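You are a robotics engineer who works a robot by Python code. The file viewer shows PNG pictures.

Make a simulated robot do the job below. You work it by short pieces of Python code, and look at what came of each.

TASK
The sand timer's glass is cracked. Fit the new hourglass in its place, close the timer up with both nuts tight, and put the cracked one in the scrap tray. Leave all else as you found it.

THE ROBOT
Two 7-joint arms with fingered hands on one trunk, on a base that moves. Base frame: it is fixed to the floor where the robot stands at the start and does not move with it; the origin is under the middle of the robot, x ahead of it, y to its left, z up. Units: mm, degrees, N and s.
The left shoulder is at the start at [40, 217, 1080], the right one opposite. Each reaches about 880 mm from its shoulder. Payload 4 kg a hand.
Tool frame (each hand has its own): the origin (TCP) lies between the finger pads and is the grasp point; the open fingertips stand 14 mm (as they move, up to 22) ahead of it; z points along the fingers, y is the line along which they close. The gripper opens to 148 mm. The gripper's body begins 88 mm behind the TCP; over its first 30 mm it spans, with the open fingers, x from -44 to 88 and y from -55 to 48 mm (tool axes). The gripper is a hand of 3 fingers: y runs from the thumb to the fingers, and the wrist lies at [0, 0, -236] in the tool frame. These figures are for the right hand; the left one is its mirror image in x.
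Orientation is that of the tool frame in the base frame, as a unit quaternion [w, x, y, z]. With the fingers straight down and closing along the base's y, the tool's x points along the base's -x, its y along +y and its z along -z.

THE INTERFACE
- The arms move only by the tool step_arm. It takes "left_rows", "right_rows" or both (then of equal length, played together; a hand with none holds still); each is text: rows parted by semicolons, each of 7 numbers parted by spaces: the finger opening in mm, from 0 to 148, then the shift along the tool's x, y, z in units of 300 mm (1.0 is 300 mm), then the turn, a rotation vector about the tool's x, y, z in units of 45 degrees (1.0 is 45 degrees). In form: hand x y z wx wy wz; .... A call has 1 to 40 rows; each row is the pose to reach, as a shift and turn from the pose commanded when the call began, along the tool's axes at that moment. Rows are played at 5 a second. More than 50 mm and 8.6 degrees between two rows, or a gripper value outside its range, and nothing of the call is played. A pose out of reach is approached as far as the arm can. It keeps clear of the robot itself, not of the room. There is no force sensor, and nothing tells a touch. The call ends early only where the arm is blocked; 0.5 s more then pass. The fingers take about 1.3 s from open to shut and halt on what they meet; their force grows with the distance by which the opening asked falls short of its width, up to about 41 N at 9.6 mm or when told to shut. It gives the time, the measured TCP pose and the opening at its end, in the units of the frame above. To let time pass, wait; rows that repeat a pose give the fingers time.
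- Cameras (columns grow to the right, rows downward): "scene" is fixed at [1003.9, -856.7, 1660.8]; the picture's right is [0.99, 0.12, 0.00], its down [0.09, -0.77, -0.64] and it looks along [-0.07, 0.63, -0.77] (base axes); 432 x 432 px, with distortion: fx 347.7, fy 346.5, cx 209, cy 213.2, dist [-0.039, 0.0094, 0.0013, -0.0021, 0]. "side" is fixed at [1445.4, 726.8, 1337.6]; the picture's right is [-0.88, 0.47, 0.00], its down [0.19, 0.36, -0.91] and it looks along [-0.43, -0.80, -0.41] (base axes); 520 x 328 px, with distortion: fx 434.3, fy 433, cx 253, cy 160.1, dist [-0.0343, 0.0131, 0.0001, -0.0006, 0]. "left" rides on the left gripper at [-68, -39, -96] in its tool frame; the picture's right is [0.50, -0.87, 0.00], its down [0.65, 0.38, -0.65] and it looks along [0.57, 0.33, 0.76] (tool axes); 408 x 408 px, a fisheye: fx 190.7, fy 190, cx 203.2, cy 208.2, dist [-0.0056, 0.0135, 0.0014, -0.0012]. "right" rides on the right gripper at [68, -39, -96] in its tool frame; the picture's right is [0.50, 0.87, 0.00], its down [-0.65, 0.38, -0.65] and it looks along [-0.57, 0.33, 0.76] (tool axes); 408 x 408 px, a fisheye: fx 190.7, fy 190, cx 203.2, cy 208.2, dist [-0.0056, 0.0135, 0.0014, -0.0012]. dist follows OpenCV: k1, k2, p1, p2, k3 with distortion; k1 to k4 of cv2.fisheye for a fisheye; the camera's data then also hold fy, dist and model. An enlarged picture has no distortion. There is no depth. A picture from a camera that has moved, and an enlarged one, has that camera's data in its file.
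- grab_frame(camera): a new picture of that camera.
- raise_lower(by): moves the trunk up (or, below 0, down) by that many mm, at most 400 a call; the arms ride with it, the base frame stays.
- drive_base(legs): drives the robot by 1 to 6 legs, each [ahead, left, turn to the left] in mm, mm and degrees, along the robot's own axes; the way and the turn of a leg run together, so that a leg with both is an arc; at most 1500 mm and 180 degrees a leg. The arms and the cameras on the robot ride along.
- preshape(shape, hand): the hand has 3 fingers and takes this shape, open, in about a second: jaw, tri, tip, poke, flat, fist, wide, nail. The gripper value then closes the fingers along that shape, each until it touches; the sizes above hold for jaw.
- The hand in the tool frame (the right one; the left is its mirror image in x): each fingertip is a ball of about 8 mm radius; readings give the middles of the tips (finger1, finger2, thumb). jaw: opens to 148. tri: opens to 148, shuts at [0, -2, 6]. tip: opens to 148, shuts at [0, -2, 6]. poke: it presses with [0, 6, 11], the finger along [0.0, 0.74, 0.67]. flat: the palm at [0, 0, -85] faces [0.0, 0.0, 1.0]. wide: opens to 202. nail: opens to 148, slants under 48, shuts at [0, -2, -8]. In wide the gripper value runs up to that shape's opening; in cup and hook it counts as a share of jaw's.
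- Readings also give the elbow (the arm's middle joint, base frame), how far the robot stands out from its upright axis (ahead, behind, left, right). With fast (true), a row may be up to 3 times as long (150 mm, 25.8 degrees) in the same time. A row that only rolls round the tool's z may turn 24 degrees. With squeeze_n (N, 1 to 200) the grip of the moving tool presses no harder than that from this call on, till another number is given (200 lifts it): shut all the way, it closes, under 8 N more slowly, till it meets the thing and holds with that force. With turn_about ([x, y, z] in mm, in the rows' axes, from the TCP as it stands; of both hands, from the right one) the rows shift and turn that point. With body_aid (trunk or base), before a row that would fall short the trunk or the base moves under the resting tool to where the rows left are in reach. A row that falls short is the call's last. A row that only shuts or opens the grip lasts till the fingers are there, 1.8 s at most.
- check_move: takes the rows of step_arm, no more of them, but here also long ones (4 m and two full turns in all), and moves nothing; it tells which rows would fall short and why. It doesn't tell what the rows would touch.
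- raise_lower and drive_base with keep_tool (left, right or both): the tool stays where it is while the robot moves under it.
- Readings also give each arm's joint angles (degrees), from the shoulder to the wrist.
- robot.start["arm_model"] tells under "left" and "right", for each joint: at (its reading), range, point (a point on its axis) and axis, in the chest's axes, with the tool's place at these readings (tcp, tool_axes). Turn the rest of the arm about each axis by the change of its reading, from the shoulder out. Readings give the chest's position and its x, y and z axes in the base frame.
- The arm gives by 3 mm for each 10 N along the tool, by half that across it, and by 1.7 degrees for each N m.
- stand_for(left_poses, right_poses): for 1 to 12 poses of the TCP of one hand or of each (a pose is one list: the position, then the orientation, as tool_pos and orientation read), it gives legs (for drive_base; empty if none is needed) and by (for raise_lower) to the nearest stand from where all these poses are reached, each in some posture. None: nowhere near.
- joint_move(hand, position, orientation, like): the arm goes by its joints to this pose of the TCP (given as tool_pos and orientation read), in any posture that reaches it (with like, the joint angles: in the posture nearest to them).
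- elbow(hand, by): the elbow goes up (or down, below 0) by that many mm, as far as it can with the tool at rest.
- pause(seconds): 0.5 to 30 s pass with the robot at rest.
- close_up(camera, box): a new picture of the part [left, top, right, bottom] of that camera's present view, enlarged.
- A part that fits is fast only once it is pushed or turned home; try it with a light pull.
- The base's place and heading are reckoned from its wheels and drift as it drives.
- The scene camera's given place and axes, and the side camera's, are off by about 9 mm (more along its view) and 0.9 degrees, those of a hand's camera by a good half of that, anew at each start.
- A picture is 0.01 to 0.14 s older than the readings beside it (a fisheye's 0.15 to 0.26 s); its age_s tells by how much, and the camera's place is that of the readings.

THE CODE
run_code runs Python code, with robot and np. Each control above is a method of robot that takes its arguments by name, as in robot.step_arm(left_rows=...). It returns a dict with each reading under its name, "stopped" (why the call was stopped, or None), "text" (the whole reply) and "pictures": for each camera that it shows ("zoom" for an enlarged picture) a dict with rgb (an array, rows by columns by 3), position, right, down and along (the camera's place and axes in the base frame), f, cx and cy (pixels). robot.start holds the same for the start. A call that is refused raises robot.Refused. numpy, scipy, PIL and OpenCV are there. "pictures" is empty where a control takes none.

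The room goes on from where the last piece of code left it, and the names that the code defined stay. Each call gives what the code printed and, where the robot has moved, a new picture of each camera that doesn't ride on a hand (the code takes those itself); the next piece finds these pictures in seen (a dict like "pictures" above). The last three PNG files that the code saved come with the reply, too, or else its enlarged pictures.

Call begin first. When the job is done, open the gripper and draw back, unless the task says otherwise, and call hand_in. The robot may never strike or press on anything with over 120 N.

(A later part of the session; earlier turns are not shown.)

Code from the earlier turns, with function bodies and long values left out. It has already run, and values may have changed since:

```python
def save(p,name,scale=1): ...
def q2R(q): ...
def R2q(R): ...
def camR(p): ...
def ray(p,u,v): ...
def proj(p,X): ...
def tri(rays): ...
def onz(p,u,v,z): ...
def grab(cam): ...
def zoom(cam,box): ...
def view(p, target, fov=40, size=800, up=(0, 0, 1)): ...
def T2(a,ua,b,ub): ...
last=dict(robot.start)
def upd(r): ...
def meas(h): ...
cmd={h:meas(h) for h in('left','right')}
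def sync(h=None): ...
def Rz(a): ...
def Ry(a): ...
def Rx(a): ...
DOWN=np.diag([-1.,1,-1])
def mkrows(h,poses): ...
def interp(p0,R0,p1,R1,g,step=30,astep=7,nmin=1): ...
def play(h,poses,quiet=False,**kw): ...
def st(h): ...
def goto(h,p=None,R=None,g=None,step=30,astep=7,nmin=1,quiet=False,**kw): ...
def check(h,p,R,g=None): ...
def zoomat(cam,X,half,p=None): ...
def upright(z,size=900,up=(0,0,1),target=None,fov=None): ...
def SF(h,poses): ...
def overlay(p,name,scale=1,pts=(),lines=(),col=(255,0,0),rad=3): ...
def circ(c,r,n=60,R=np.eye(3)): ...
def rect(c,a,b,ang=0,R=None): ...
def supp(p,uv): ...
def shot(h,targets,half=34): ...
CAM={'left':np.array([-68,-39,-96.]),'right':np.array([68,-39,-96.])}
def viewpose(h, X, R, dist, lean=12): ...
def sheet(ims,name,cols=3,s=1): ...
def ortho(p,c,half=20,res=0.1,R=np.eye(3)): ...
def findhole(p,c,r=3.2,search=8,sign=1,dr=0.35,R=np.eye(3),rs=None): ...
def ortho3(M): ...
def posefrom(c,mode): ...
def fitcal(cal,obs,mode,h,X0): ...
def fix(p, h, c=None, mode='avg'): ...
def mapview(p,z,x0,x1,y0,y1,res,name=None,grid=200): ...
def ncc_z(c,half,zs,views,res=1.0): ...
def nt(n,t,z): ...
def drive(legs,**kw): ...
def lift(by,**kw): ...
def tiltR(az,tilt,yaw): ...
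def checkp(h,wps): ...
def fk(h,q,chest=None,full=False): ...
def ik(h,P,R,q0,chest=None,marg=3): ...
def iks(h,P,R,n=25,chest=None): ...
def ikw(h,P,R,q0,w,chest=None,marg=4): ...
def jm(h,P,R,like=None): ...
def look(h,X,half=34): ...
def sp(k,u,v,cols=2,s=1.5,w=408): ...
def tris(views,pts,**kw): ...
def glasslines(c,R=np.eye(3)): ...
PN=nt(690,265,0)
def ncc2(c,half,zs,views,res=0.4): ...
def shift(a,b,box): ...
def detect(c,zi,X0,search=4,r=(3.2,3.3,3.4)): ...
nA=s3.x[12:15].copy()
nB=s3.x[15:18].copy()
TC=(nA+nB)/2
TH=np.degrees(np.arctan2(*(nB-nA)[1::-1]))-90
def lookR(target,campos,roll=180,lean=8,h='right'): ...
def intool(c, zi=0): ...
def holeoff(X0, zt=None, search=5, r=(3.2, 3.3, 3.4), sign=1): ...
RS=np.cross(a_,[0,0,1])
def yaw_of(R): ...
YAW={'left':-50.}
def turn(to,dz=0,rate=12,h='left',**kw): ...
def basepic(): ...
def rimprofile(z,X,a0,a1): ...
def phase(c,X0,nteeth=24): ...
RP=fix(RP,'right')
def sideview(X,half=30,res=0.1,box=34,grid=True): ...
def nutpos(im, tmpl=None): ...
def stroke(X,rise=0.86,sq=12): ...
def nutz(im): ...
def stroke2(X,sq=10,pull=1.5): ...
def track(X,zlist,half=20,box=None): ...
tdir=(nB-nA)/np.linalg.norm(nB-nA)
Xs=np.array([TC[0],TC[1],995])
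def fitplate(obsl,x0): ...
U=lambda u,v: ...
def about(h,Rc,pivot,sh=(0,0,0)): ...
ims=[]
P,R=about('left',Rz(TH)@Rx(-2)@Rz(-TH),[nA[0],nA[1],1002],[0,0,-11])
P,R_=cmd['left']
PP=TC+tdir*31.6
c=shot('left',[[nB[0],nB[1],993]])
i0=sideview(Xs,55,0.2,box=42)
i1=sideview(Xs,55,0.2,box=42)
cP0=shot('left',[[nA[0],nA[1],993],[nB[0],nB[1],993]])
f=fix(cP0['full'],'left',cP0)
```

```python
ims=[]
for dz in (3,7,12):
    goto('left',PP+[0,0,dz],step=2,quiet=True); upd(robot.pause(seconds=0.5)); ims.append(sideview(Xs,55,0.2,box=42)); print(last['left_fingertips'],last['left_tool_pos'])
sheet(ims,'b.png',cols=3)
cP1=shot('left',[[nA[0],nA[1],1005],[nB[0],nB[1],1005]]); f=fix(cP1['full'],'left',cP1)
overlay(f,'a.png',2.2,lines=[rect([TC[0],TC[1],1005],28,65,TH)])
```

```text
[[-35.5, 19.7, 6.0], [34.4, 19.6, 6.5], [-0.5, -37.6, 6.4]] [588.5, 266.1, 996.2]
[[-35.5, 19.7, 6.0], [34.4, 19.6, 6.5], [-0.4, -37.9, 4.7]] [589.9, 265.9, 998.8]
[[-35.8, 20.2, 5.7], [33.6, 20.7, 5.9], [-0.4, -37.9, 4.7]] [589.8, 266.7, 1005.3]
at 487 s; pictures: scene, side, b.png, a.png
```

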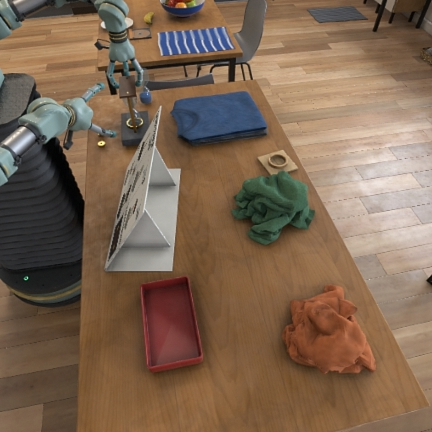

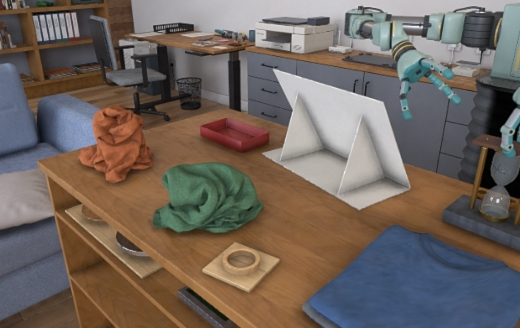

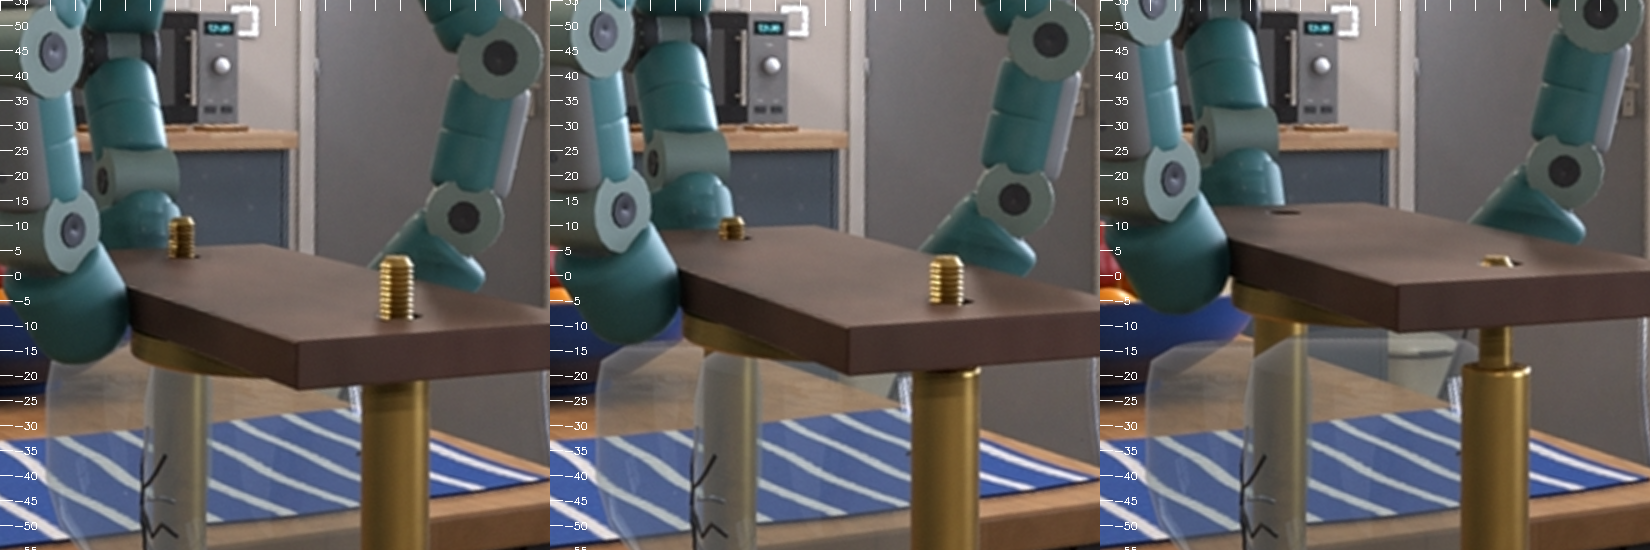

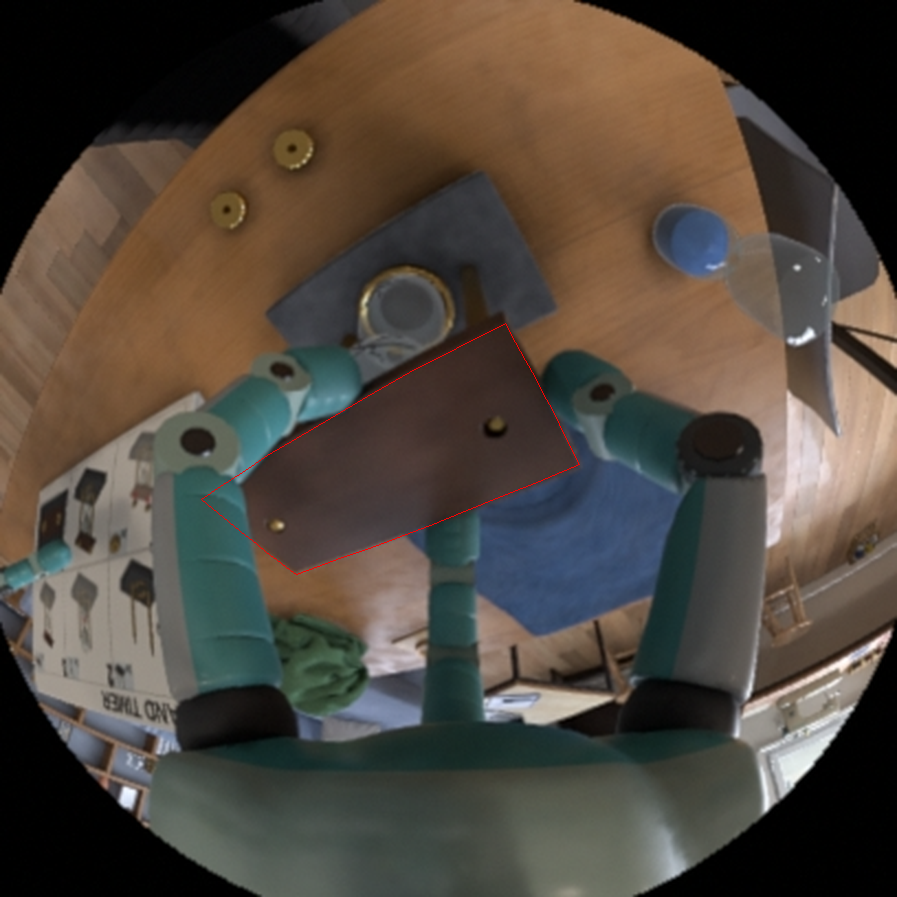

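```python
ims=[]
for dz in (22,45):
    goto('left',PP+[0,0,dz],step=2.5,quiet=True); upd(robot.pause(seconds=0.5)); ims.append(sideview(Xs+[0,0,15],55,0.2,box=42)); print(last['left_fingertips'],last['left_tool_pos'])
cP2=shot('left',[[nA[0],nA[1],1038],[nB[0],nB[1],1038]]); f=fix(cP2['full'],'left',cP2)
overlay(f,'a.png',2.2,lines=[rect([TC[0],TC[1],1037.5],28,65,TH)])
sheet(ims,'b.png',cols=2,s=1.3)
```

```text
[[-35.8, 20.2, 5.7], [33.6, 20.7, 5.9], [-0.4, -37.9, 4.7]] [589.3, 264.1, 1014.9]
[[-33.4, 20.2, 5.2], [34.5, 21.6, 6.0], [-0.3, -36.5, 4.8]] [590.3, 264.4, 1038.5]
at 492 s; pictures: scene, side, a.png, b.png
```

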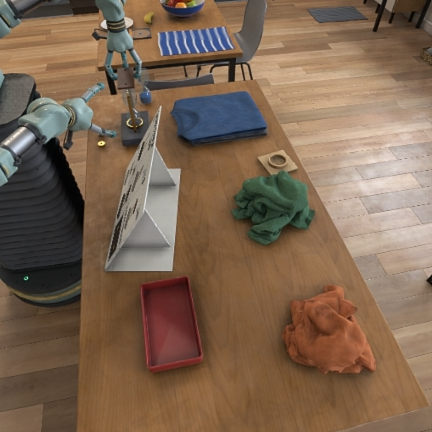

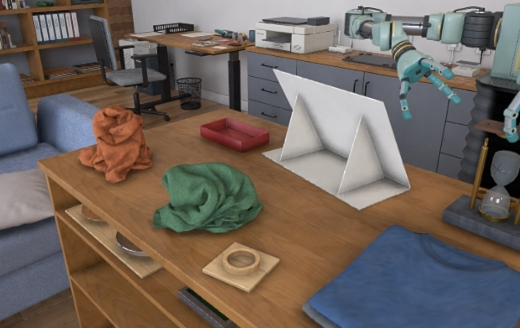

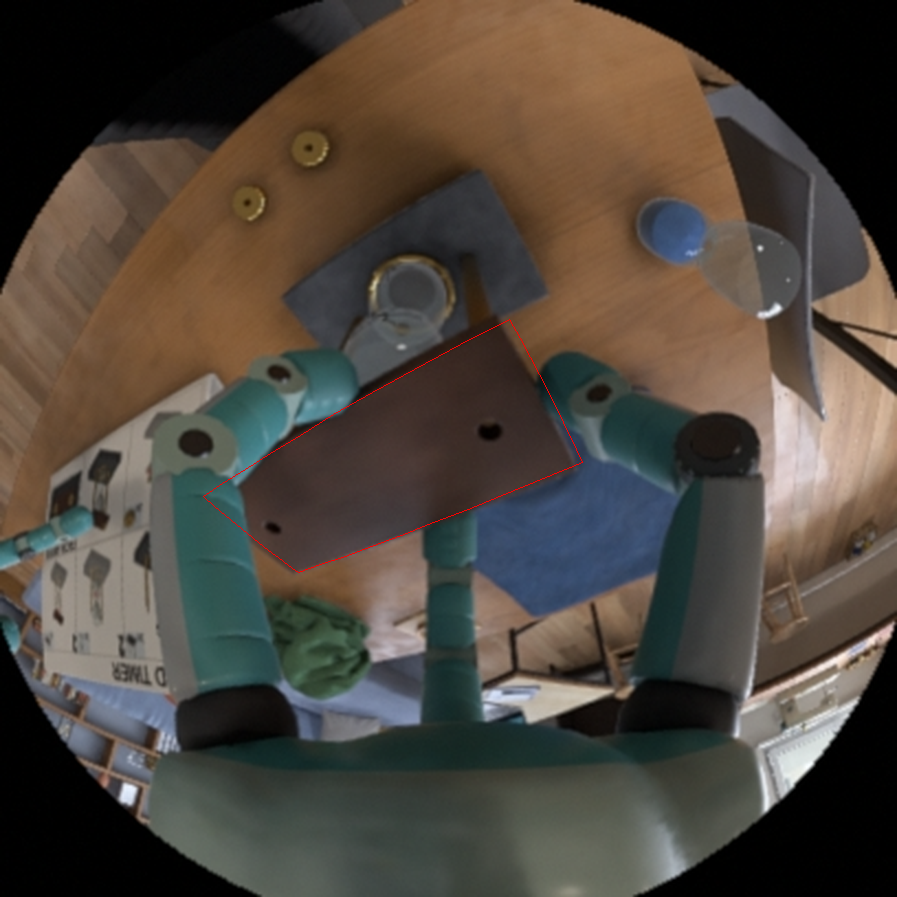

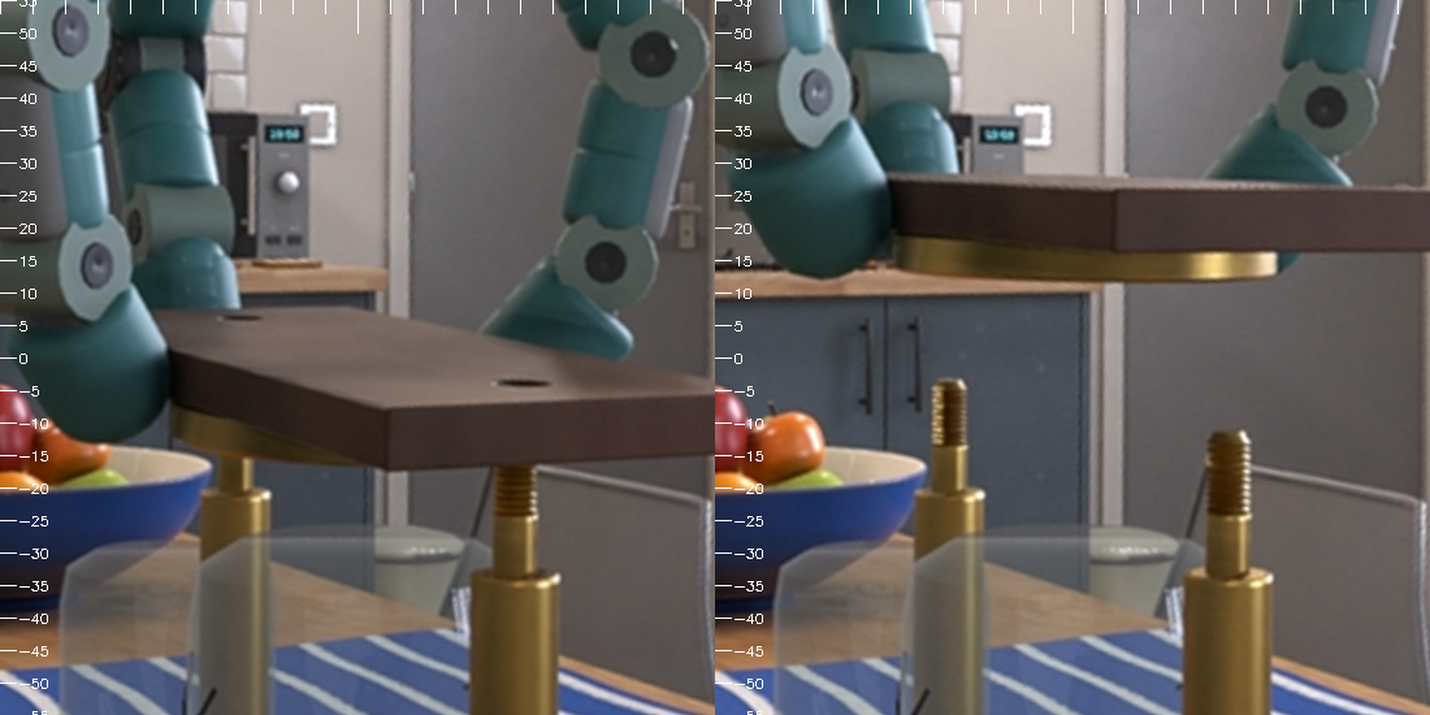

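```python
SP=nt(505,172,0)   # plate's centre on the table
PT=SP+tdir*33.5
goto('left',[PT[0],PT[1],1038],step=20,quiet=True); print(last['left_fingertips'])
goto('left',[PT[0],PT[1],850],step=20,quiet=True); print(last['left_fingertips'])
goto('left',[PT[0],PT[1],819],step=8); print(last['left_fingertips'])
c=shot('left',[SP+[0,0,818]]); f=fix(c['full'],'left',c)
overlay(f,'a.png',2.2,lines=[rect([SP[0],SP[1],818],28,65,TH)])
u,v=proj(RP,SP+[0,0,812])[0]; save(upright(zoom('right',[u-30,v-30,u+30,v+30]),800),'b.png')
```

```text
[[-33.4, 20.2, 5.2], [34.5, 21.6, 6.0], [-0.1, -37.7, 6.6]]
[[-33.4, 20.2, 5.2], [34.5, 21.6, 6.0], [-0.1, -36.9, 5.1]]
left t 499.4 pos [428.7 340.  819.5] err [-0.396  2.272  0.5  ] aerr [ 0.114  0.014 -0.157] grip 62.7 J [86.9, 47.8, -110.8, 124.2, -130.5, 86.0, 144.3]
[[-33.4, 20.2, 5.2], [34.5, 21.6, 6.0], [-0.1, -36.9, 5.1]]
at 500 s; pictures: scene, side, a.png, b.png
```

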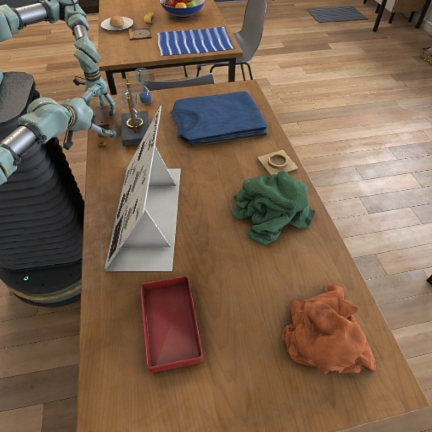

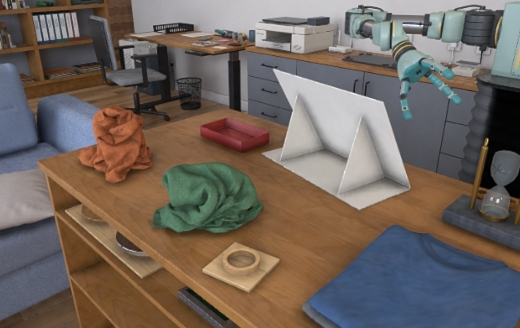

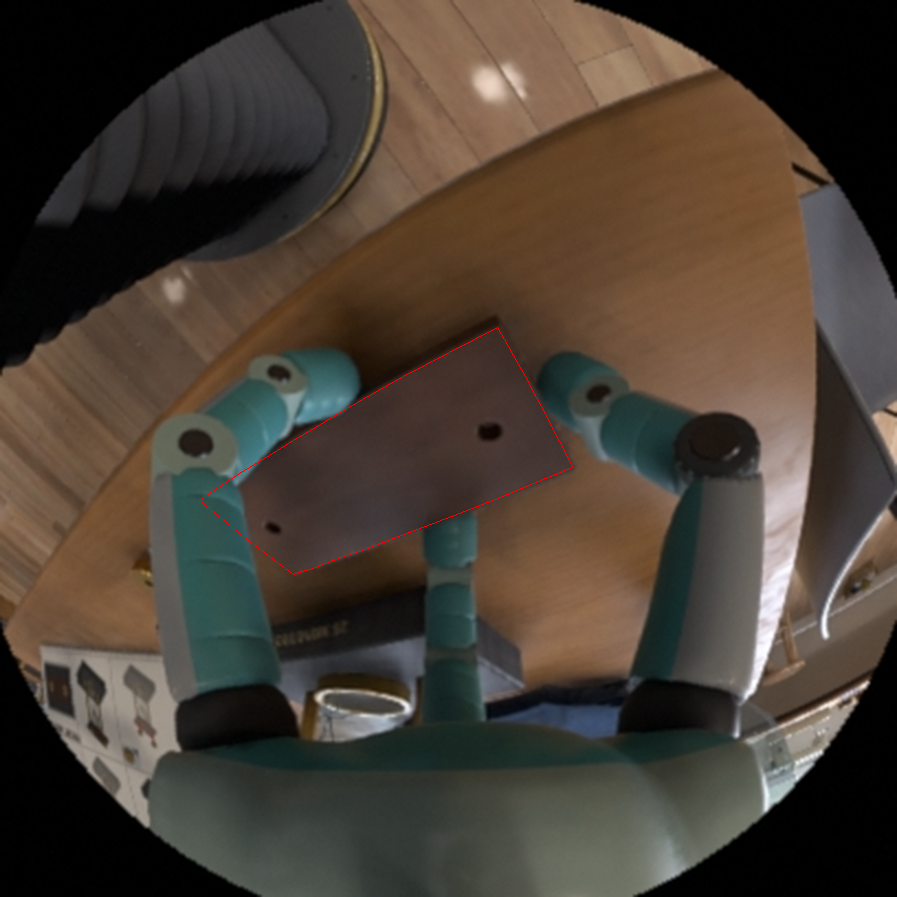

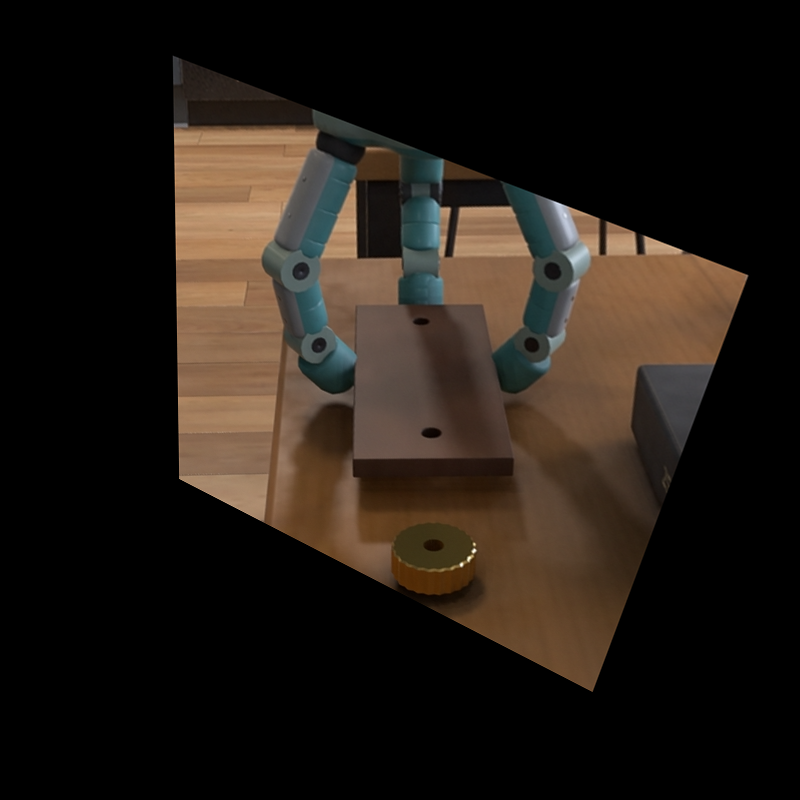

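```python
o=track(SP+[0,0,815]-tdir*48,[815.5,814,812.7],half=17)
P,R_=cmd['left']; goto('left',P+[0,0,0.8],quiet=True); P,R_=cmd['left']
play('left',[(P,R_,g) for g in (64,68,76,88,88)],quiet=True)
cPl=shot('left',[SP+[0,0,812.5]]); fPl=fix(cPl['full'],'left',cPl)
overlay(fPl,'a.png',2.2,lines=[rect([SP[0],SP[1],812.5],28,65,TH)])
goto('left',[PT[0],PT[1],850],step=10,quiet=True)
goto('left',[PT[0],PT[1],1050],step=25,quiet=True)
turn(TH+90,rate=20,quiet=True)
goto('left',[TC[0],TC[1]-1.3,1040],g=90,step=20)
GO=np.array([TC[0],TC[1],906.5])
z,f=look('left',GO+[0,0,30],60); overlay(z,'b.png',2,lines=glasslines(GO)+[circ(GO-[0,0,65],31)],pts=[nA-[0,0,2.7],nB-[0,0,2.7]])
```

```text
815.5 read 816.6 shift mm [-1.111 -3.417]
814 read 815.1 shift mm [-0.163 -1.251]
812.7 read 815.1 shift mm [-0.202  0.41 ]
left t 514.8 pos [ 598.4  233.3 1041.5] err [1.141 1.084 1.5  ] aerr [ 0.091 -0.07   0.182] grip 88.9 J [111.8, 19.3, -105.3, 87.5, -100.4, 100.5, 33.6]
at 515 s; pictures: scene, side, a.png, b.png
```

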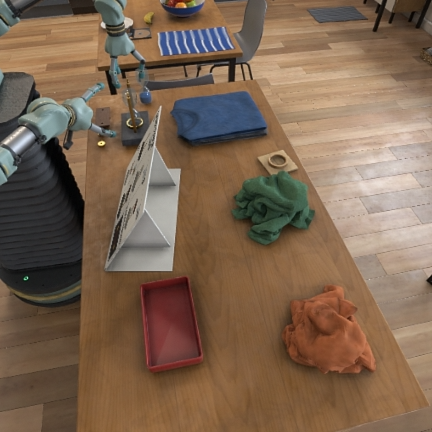

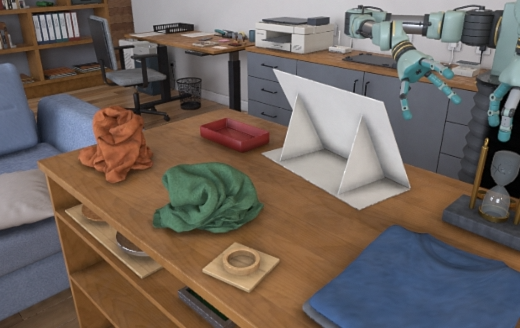

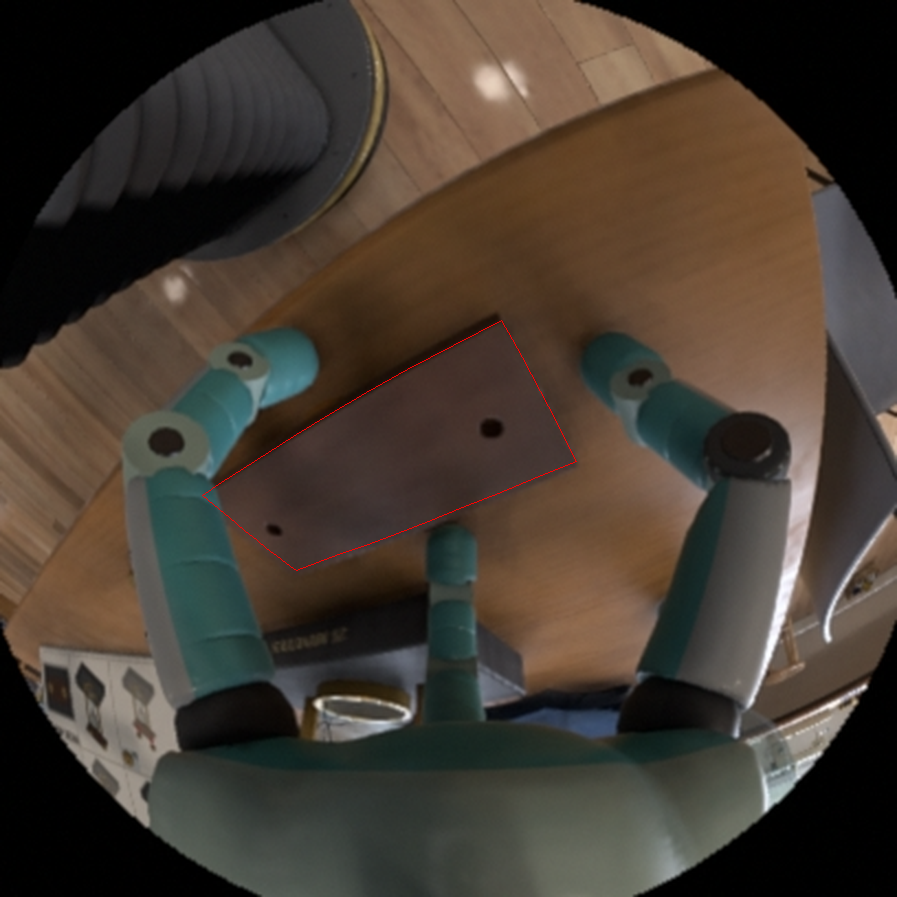

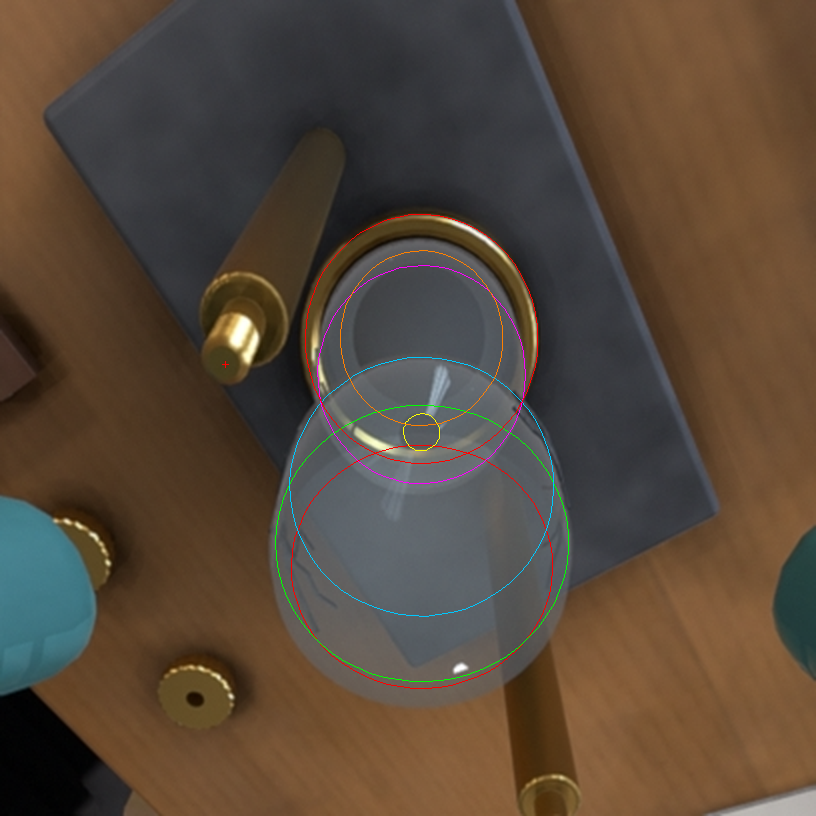

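```python
PG=np.array([TC[0]-0.3,TC[1]-1.3,962.0])
goto('left',PG+[0,0,50],g=72,step=15,quiet=True)
goto('left',PG,step=7)
i0=sideview(GO+[0,0,45],70,0.25,box=55)
goto('left',g=0,squeeze_n=8); upd(robot.pause(seconds=0.5)); print(last['left_fingertips'])
cOld=shot('left',[GO+[0,0,20]],75); overlay(fix(cOld['z'][0],'left',cOld),'a.png',2,lines=glasslines(GO))
sheet([i0,sideview(GO+[0,0,45],70,0.25,box=55)],'b.png',cols=2,s=1.3)
```

```text
left t 519.1 pos [596.2 234.8 962.6] err [-0.759  2.584  0.6  ] aerr [ 0.091 -0.07   0.182] grip 71.6 J [103.9, 20.2, -106.9, 90.6, -105.0, 93.3, 39.8]
left t 520.7 pos [596.2 234.9 962.4] err [-0.759  2.684  0.4  ] aerr [ 0.091 -0.07   0.182] grip 46.7 J [103.9, 20.2, -106.9, 90.7, -105.0, 93.2, 39.8]
[[-27.0, 15.2, 4.9], [27.8, 15.6, 6.1], [0.5, -29.6, 6.9]]
at 522 s; pictures: scene, side, a.png, b.png
```

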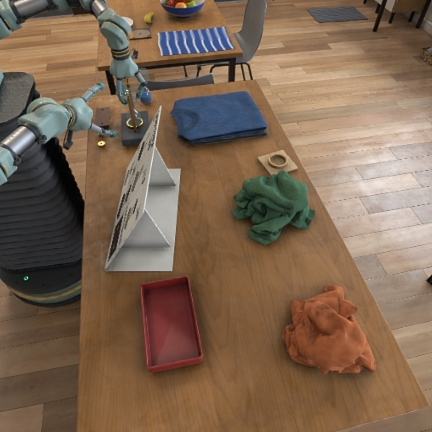

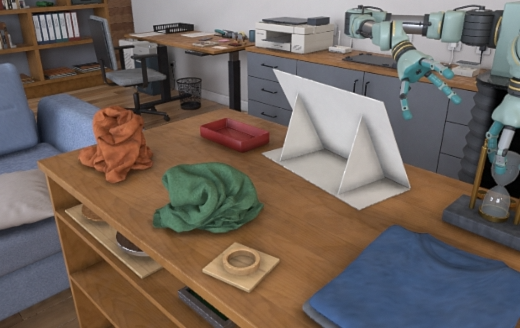

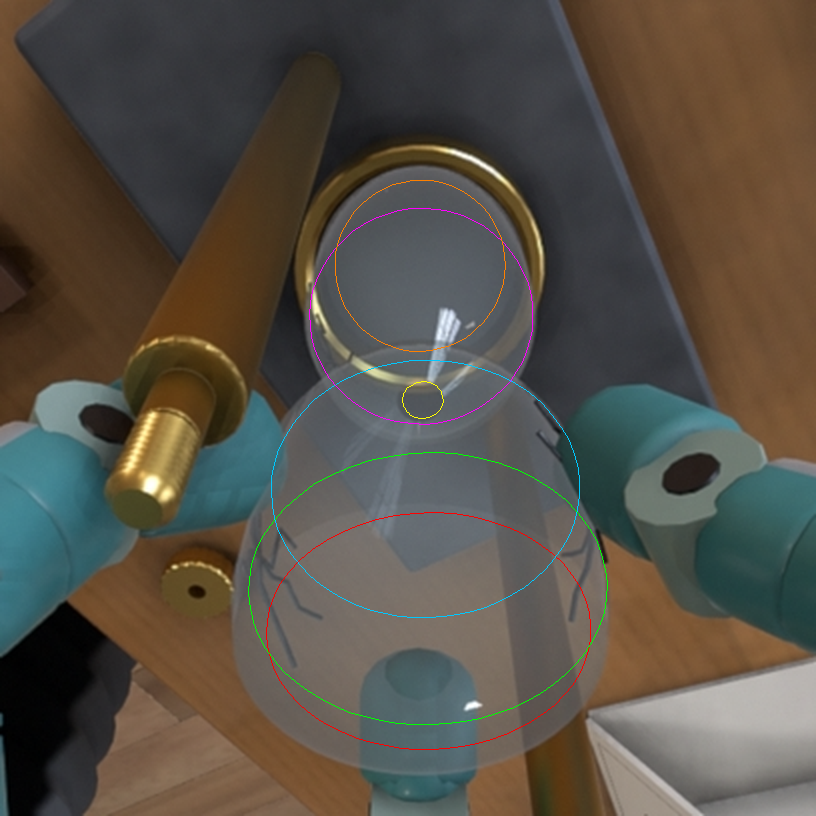

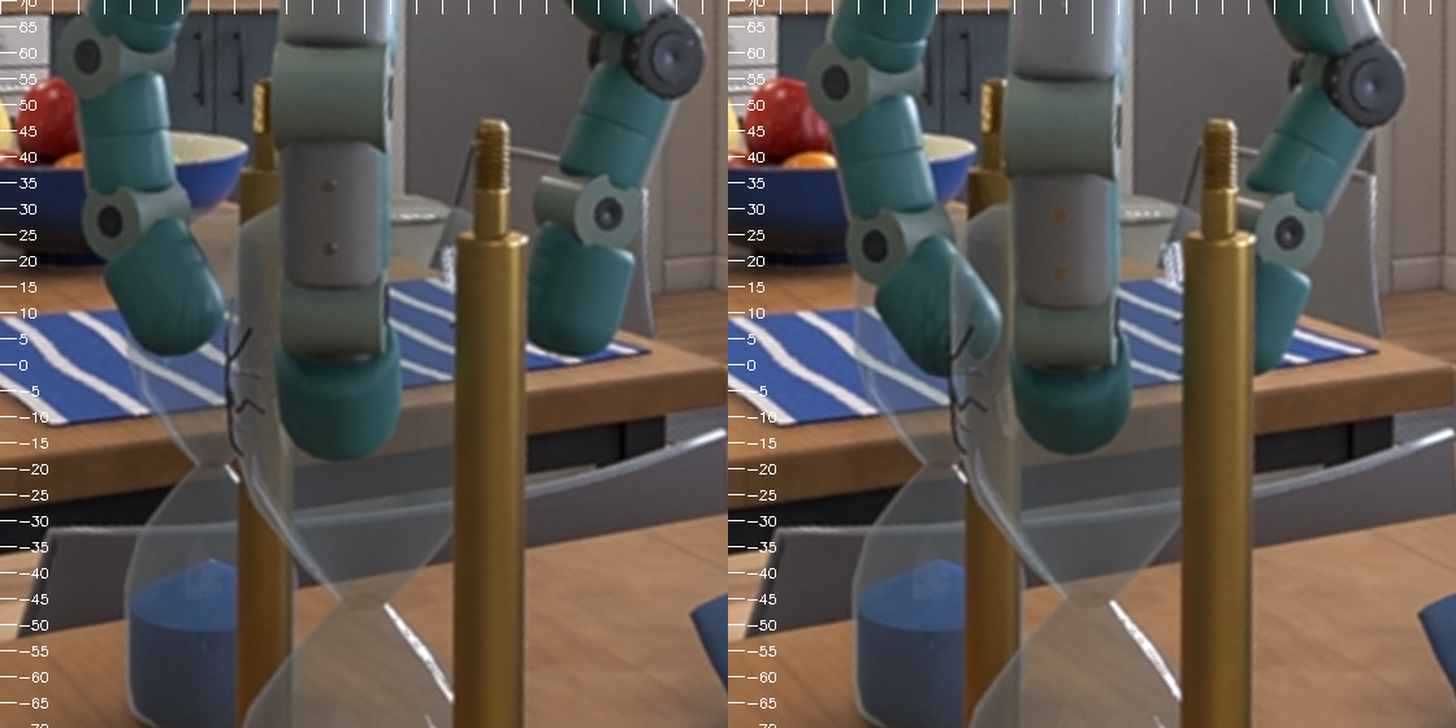

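```python
BOXD=[455,140,520,230]
refOldSide=zoom('side',BOXD); refOldR=sideview(GO,95,0.25,box=62); refOldScene=zoom('scene',[105,80,165,140])
goto('left',PG+[0,0,20],step=4,quiet=True)
upd(robot.pause(seconds=0.5)); i1=zoom('side',BOXD)
goto('left',PG+[0,0,195],step=15,quiet=True)
c=shot('left',[GO+[0,0,215]],75); overlay(fix(c['z'][0],'left',c),'a.png',2,lines=glasslines(GO+[0,0,195]))
SO=nt(572,298,0)
goto('left',[SO[0],SO[1],1157],step=20,quiet=True)
goto('left',[SO[0],SO[1],945],step=15)
p=fix(grab('left'),'left'); save(p,'b.png',2)
sheet([refOldSide,i1,zoom('side',BOXD)],'c.png',cols=3)
```

```text
left t 534.8 pos [468.5 445.5 944.9] err [ 1.574  0.564 -0.1  ] aerr [ 0.02  -0.161  0.182] grip 46.6 J [110.3, 56.6, -116.2, 111.9, -110.8, 92.5, 24.9]
at 535 s; pictures: scene, side, a.png, b.png, c.png
```

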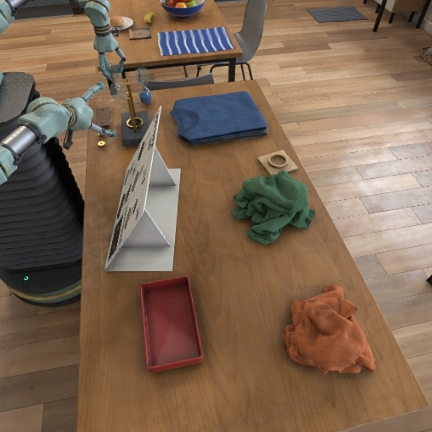

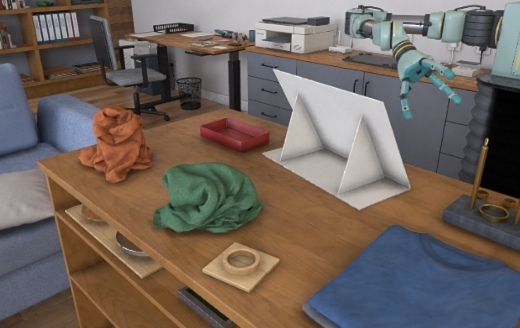

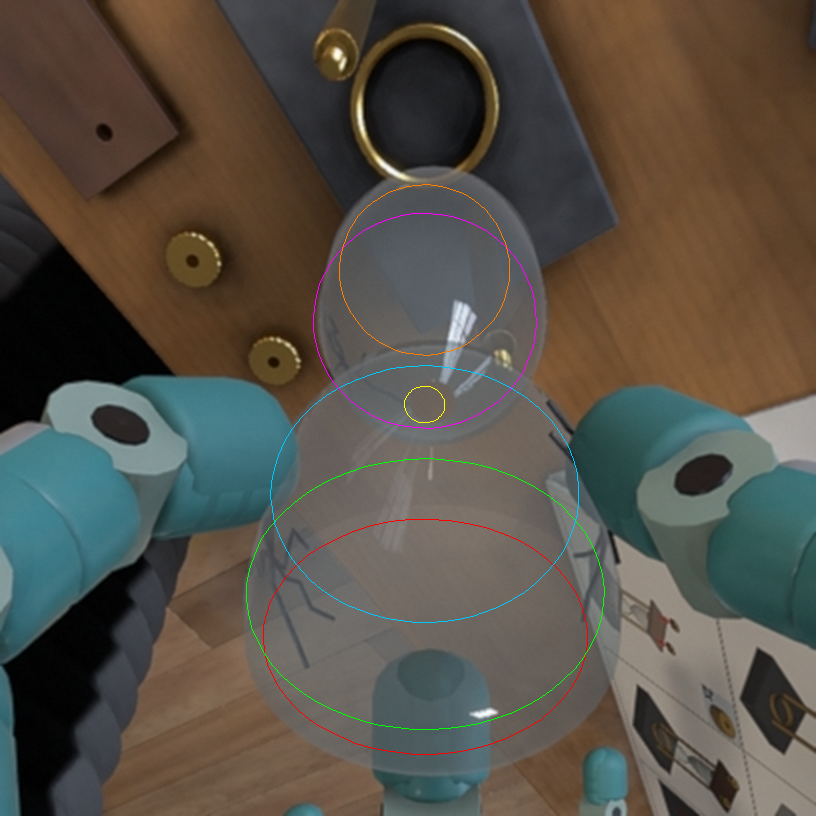

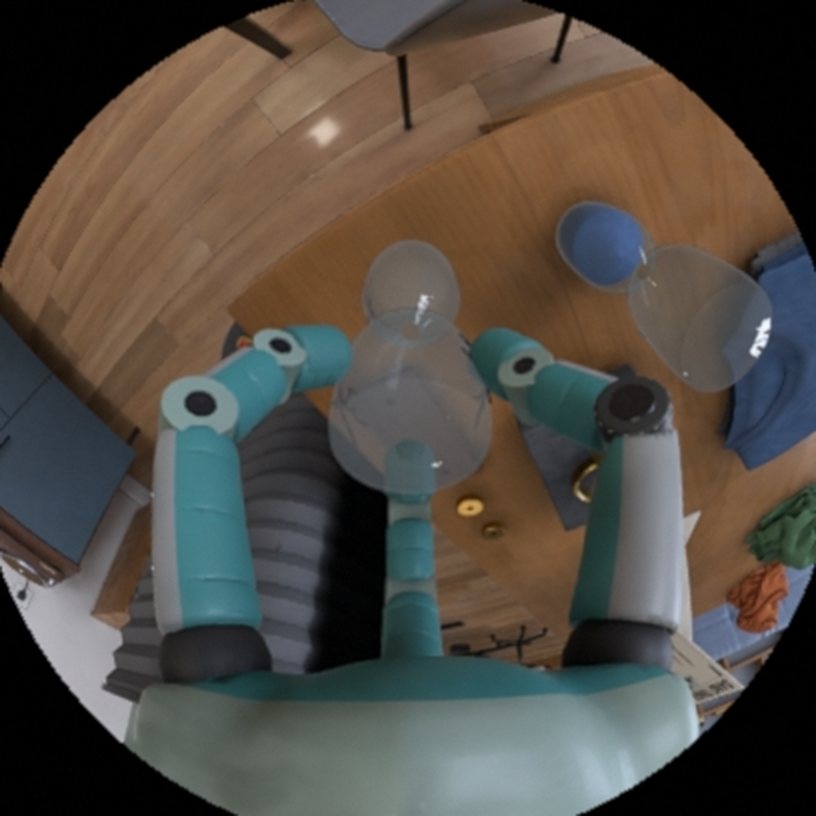

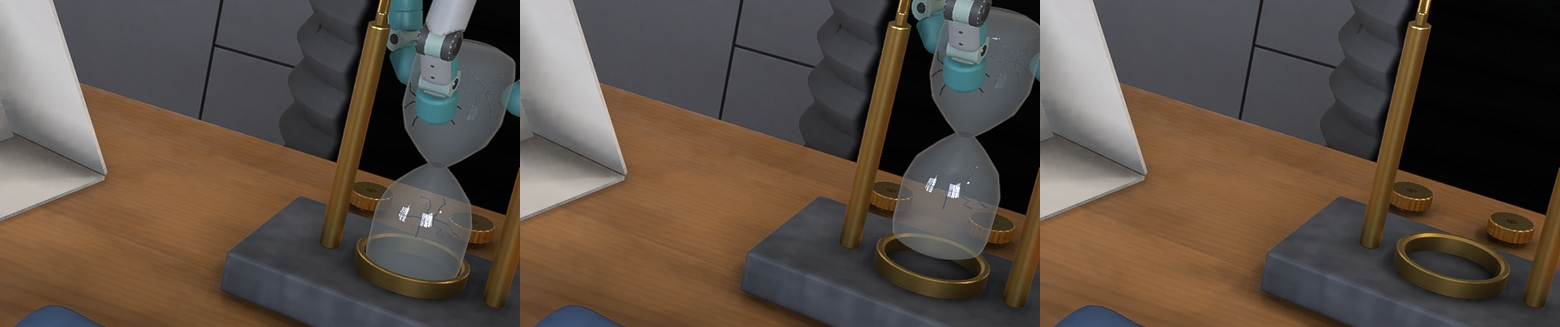

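```python
goto('left',[SO[0],SO[1],936],step=4,quiet=True)
o=track(SO+[0,0,876],[933,931,929.5,928],half=17)
sheet(o,'a.png',cols=5,s=0.8)
```

```text
933 read 933.2 shift mm [ 0.679 -1.364]
931 read 931.1 shift mm [ 0.74  -0.798]
929.5 read 930.7 shift mm [ 0.79  -0.704]
928 read 928.8 shift mm [ 0.685 -0.337]
at 541 s; pictures: scene, side, a.png
```

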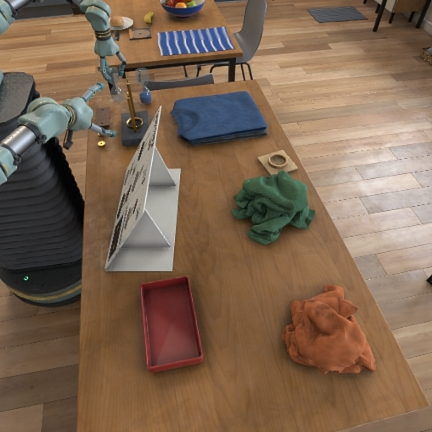

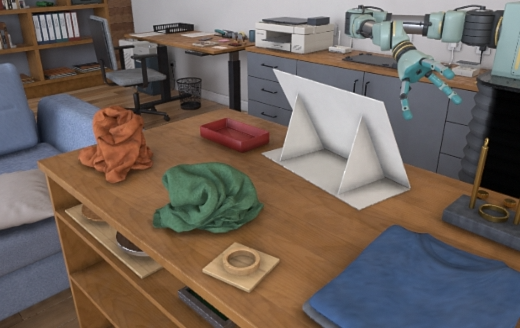

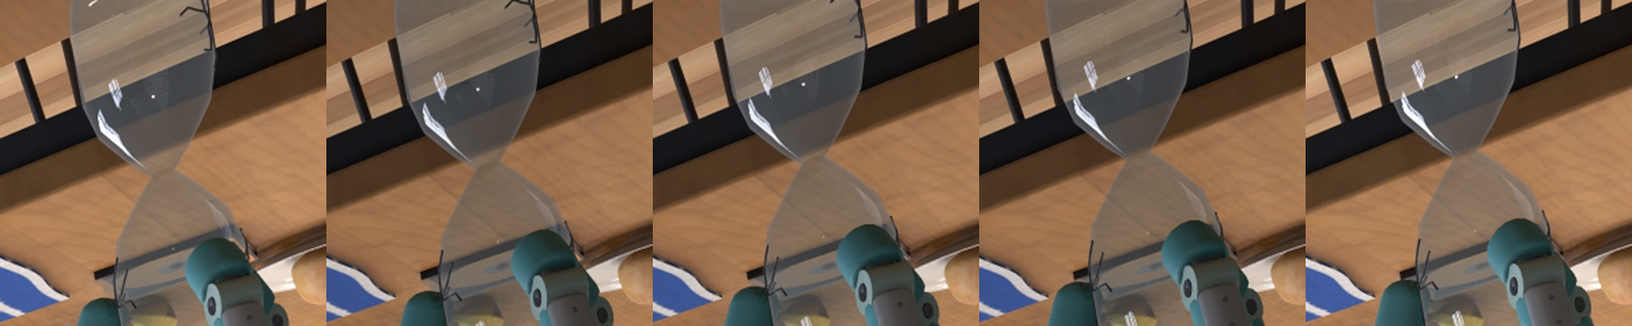

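```python
goto('left',[SO[0],SO[1],929],quiet=True)
P,R_=cmd['left']; play('left',[(P,R_,g) for g in (47,51,56,62,72,80,80)],quiet=True)
c=shot('left',[SO+[0,0,895]],75); overlay(fix(c['z'][0],'left',c),'a.png',2,lines=glasslines(SO+[1,1,875.5]))
goto('left',[SO[0],SO[1],1000],step=10,quiet=True)
GN=np.array([PN[0]+2,PN[1],875.5])
goto('left',[GN[0],GN[1]-1.3,1000],step=20,quiet=True)
nv=[look('left',GN+[0,0,10],45)]
turn(TH+180,rate=20,quiet=True); nv.append(look('left',GN+[0,0,10],45))
turn(TH,rate=20,quiet=True); nv.append(look('left',GN+[0,0,10],45))
turn(TH+90,rate=20,quiet=True)
ims=[]
for z,f in nv:
    X,rr,sc,im=findhole(z,GN,r=4.3,search=6); print(X,rr,sc); ims.append(im)
sheet([v[0] for v in nv]+ims,'b.png',cols=3)
```

```text
[591.199 446.604 875.5  ] 4.4 0.20075551327337662
[592.399 446.304 875.5  ] 4.5 0.13586765480403318
[592.399 447.004 875.5  ] 4.5 0.20308448546444985
at 556 s; pictures: scene, side, a.png, b.png
```

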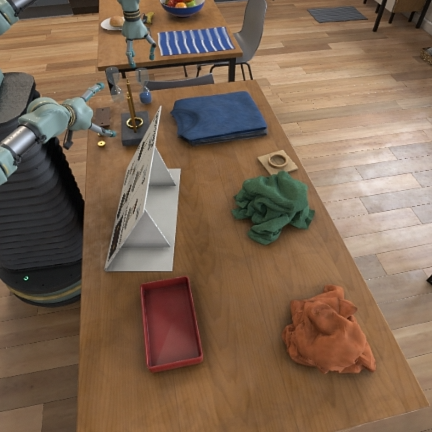

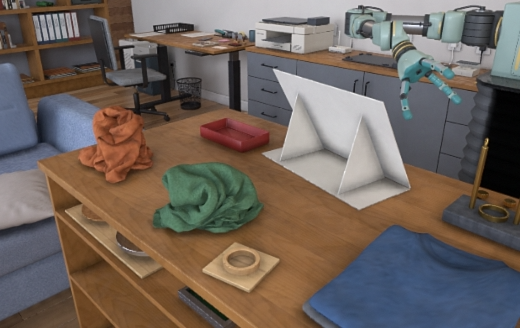

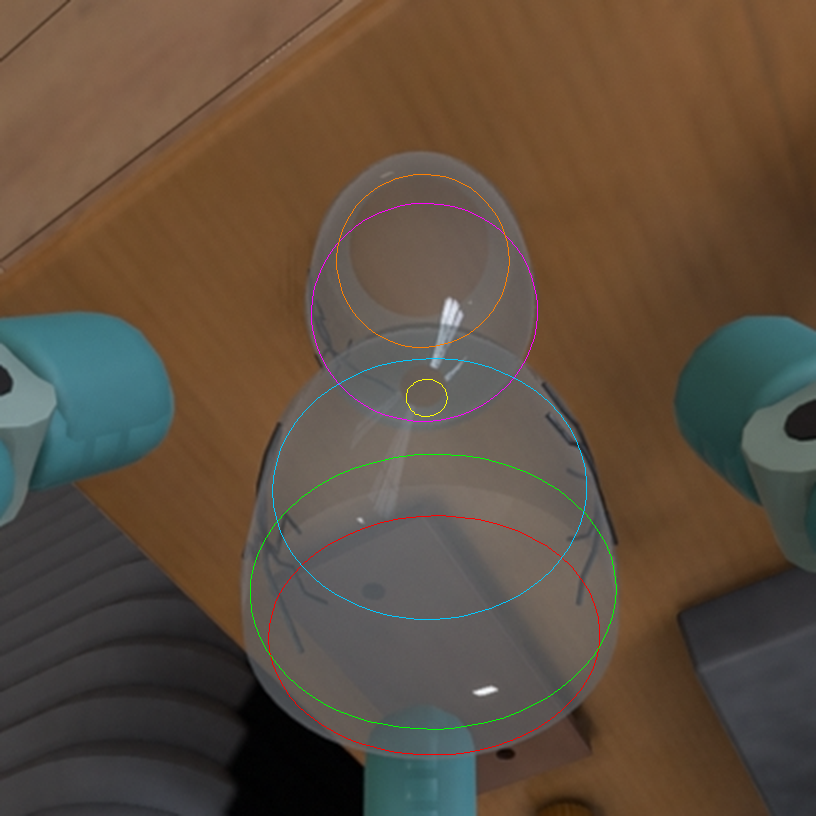

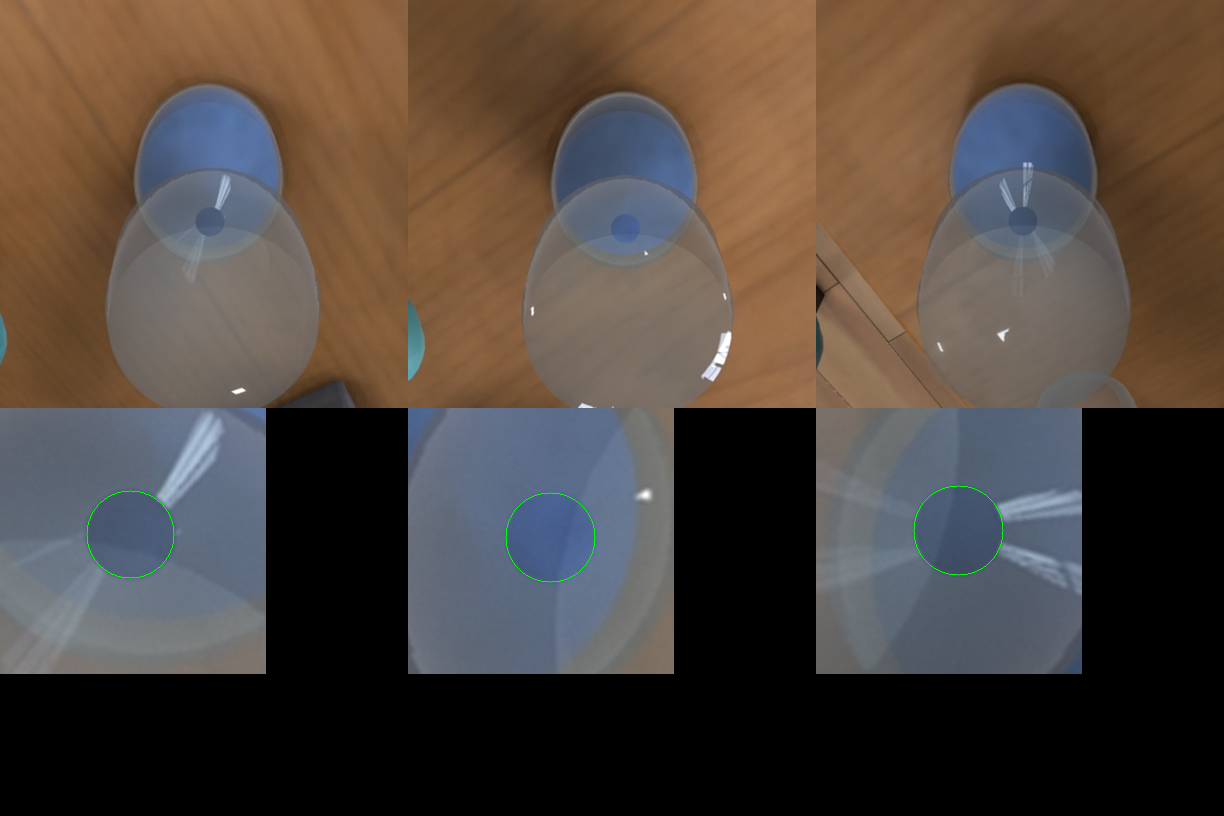

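```python
GN=np.array([592.0,446.6,875.5])
goto('left',[GN[0],GN[1]-1.3,930.5],g=74,step=8)
off,sc,im,c=holeoff(GN,search=5,r=(4.3,4.4,4.5)); print(off,sc)
if np.linalg.norm(off)>1.2:
    goto('left',cmd['left'][0]+off,quiet=True); off,sc,im,c=holeoff(GN,search=5,r=(4.3,4.4,4.5)); print(off,sc)
goto('left',g=0,squeeze_n=8); upd(robot.pause(seconds=0.5)); print(last['left_fingertips'])
PGn=cmd['left'][0].copy()
goto('left',PGn+[0,0,20],step=4,quiet=True)
c=shot('left',[GN+[0,0,40]],75); overlay(fix(c['z'][0],'left',c),'a.png',2,lines=glasslines(GN+[0,0,20]))
off,sc,im,c=holeoff(GN+[0,0,20],search=5,r=(4.3,4.4,4.5)); print(off,sc)
```

```text
left t 558.4 pos [590.5 446.5 932.1] err [-1.5  1.2  1.6] aerr [-0.161 -0.02  -0.14 ] grip 74.3 J [103.5, 39.3, -114.8, 81.5, -103.6, 90.1, 11.9]
[0.231 0.072 0.   ] 0.21232167121304982
left t 560.8 pos [590.9 446.3 931.9] err [-1.1  1.   1.4] aerr [-0.161 -0.02  -0.14 ] grip 46.9 J [103.5, 39.3, -114.8, 81.5, -103.6, 90.1, 11.9]
[[-27.3, 16.1, 6.5], [27.3, 15.8, 4.9], [0.9, -29.9, 5.6]]
[-0.699 -0.167  0.   ] 0.1990184394599501
at 564 s; pictures: scene, side, a.png
```

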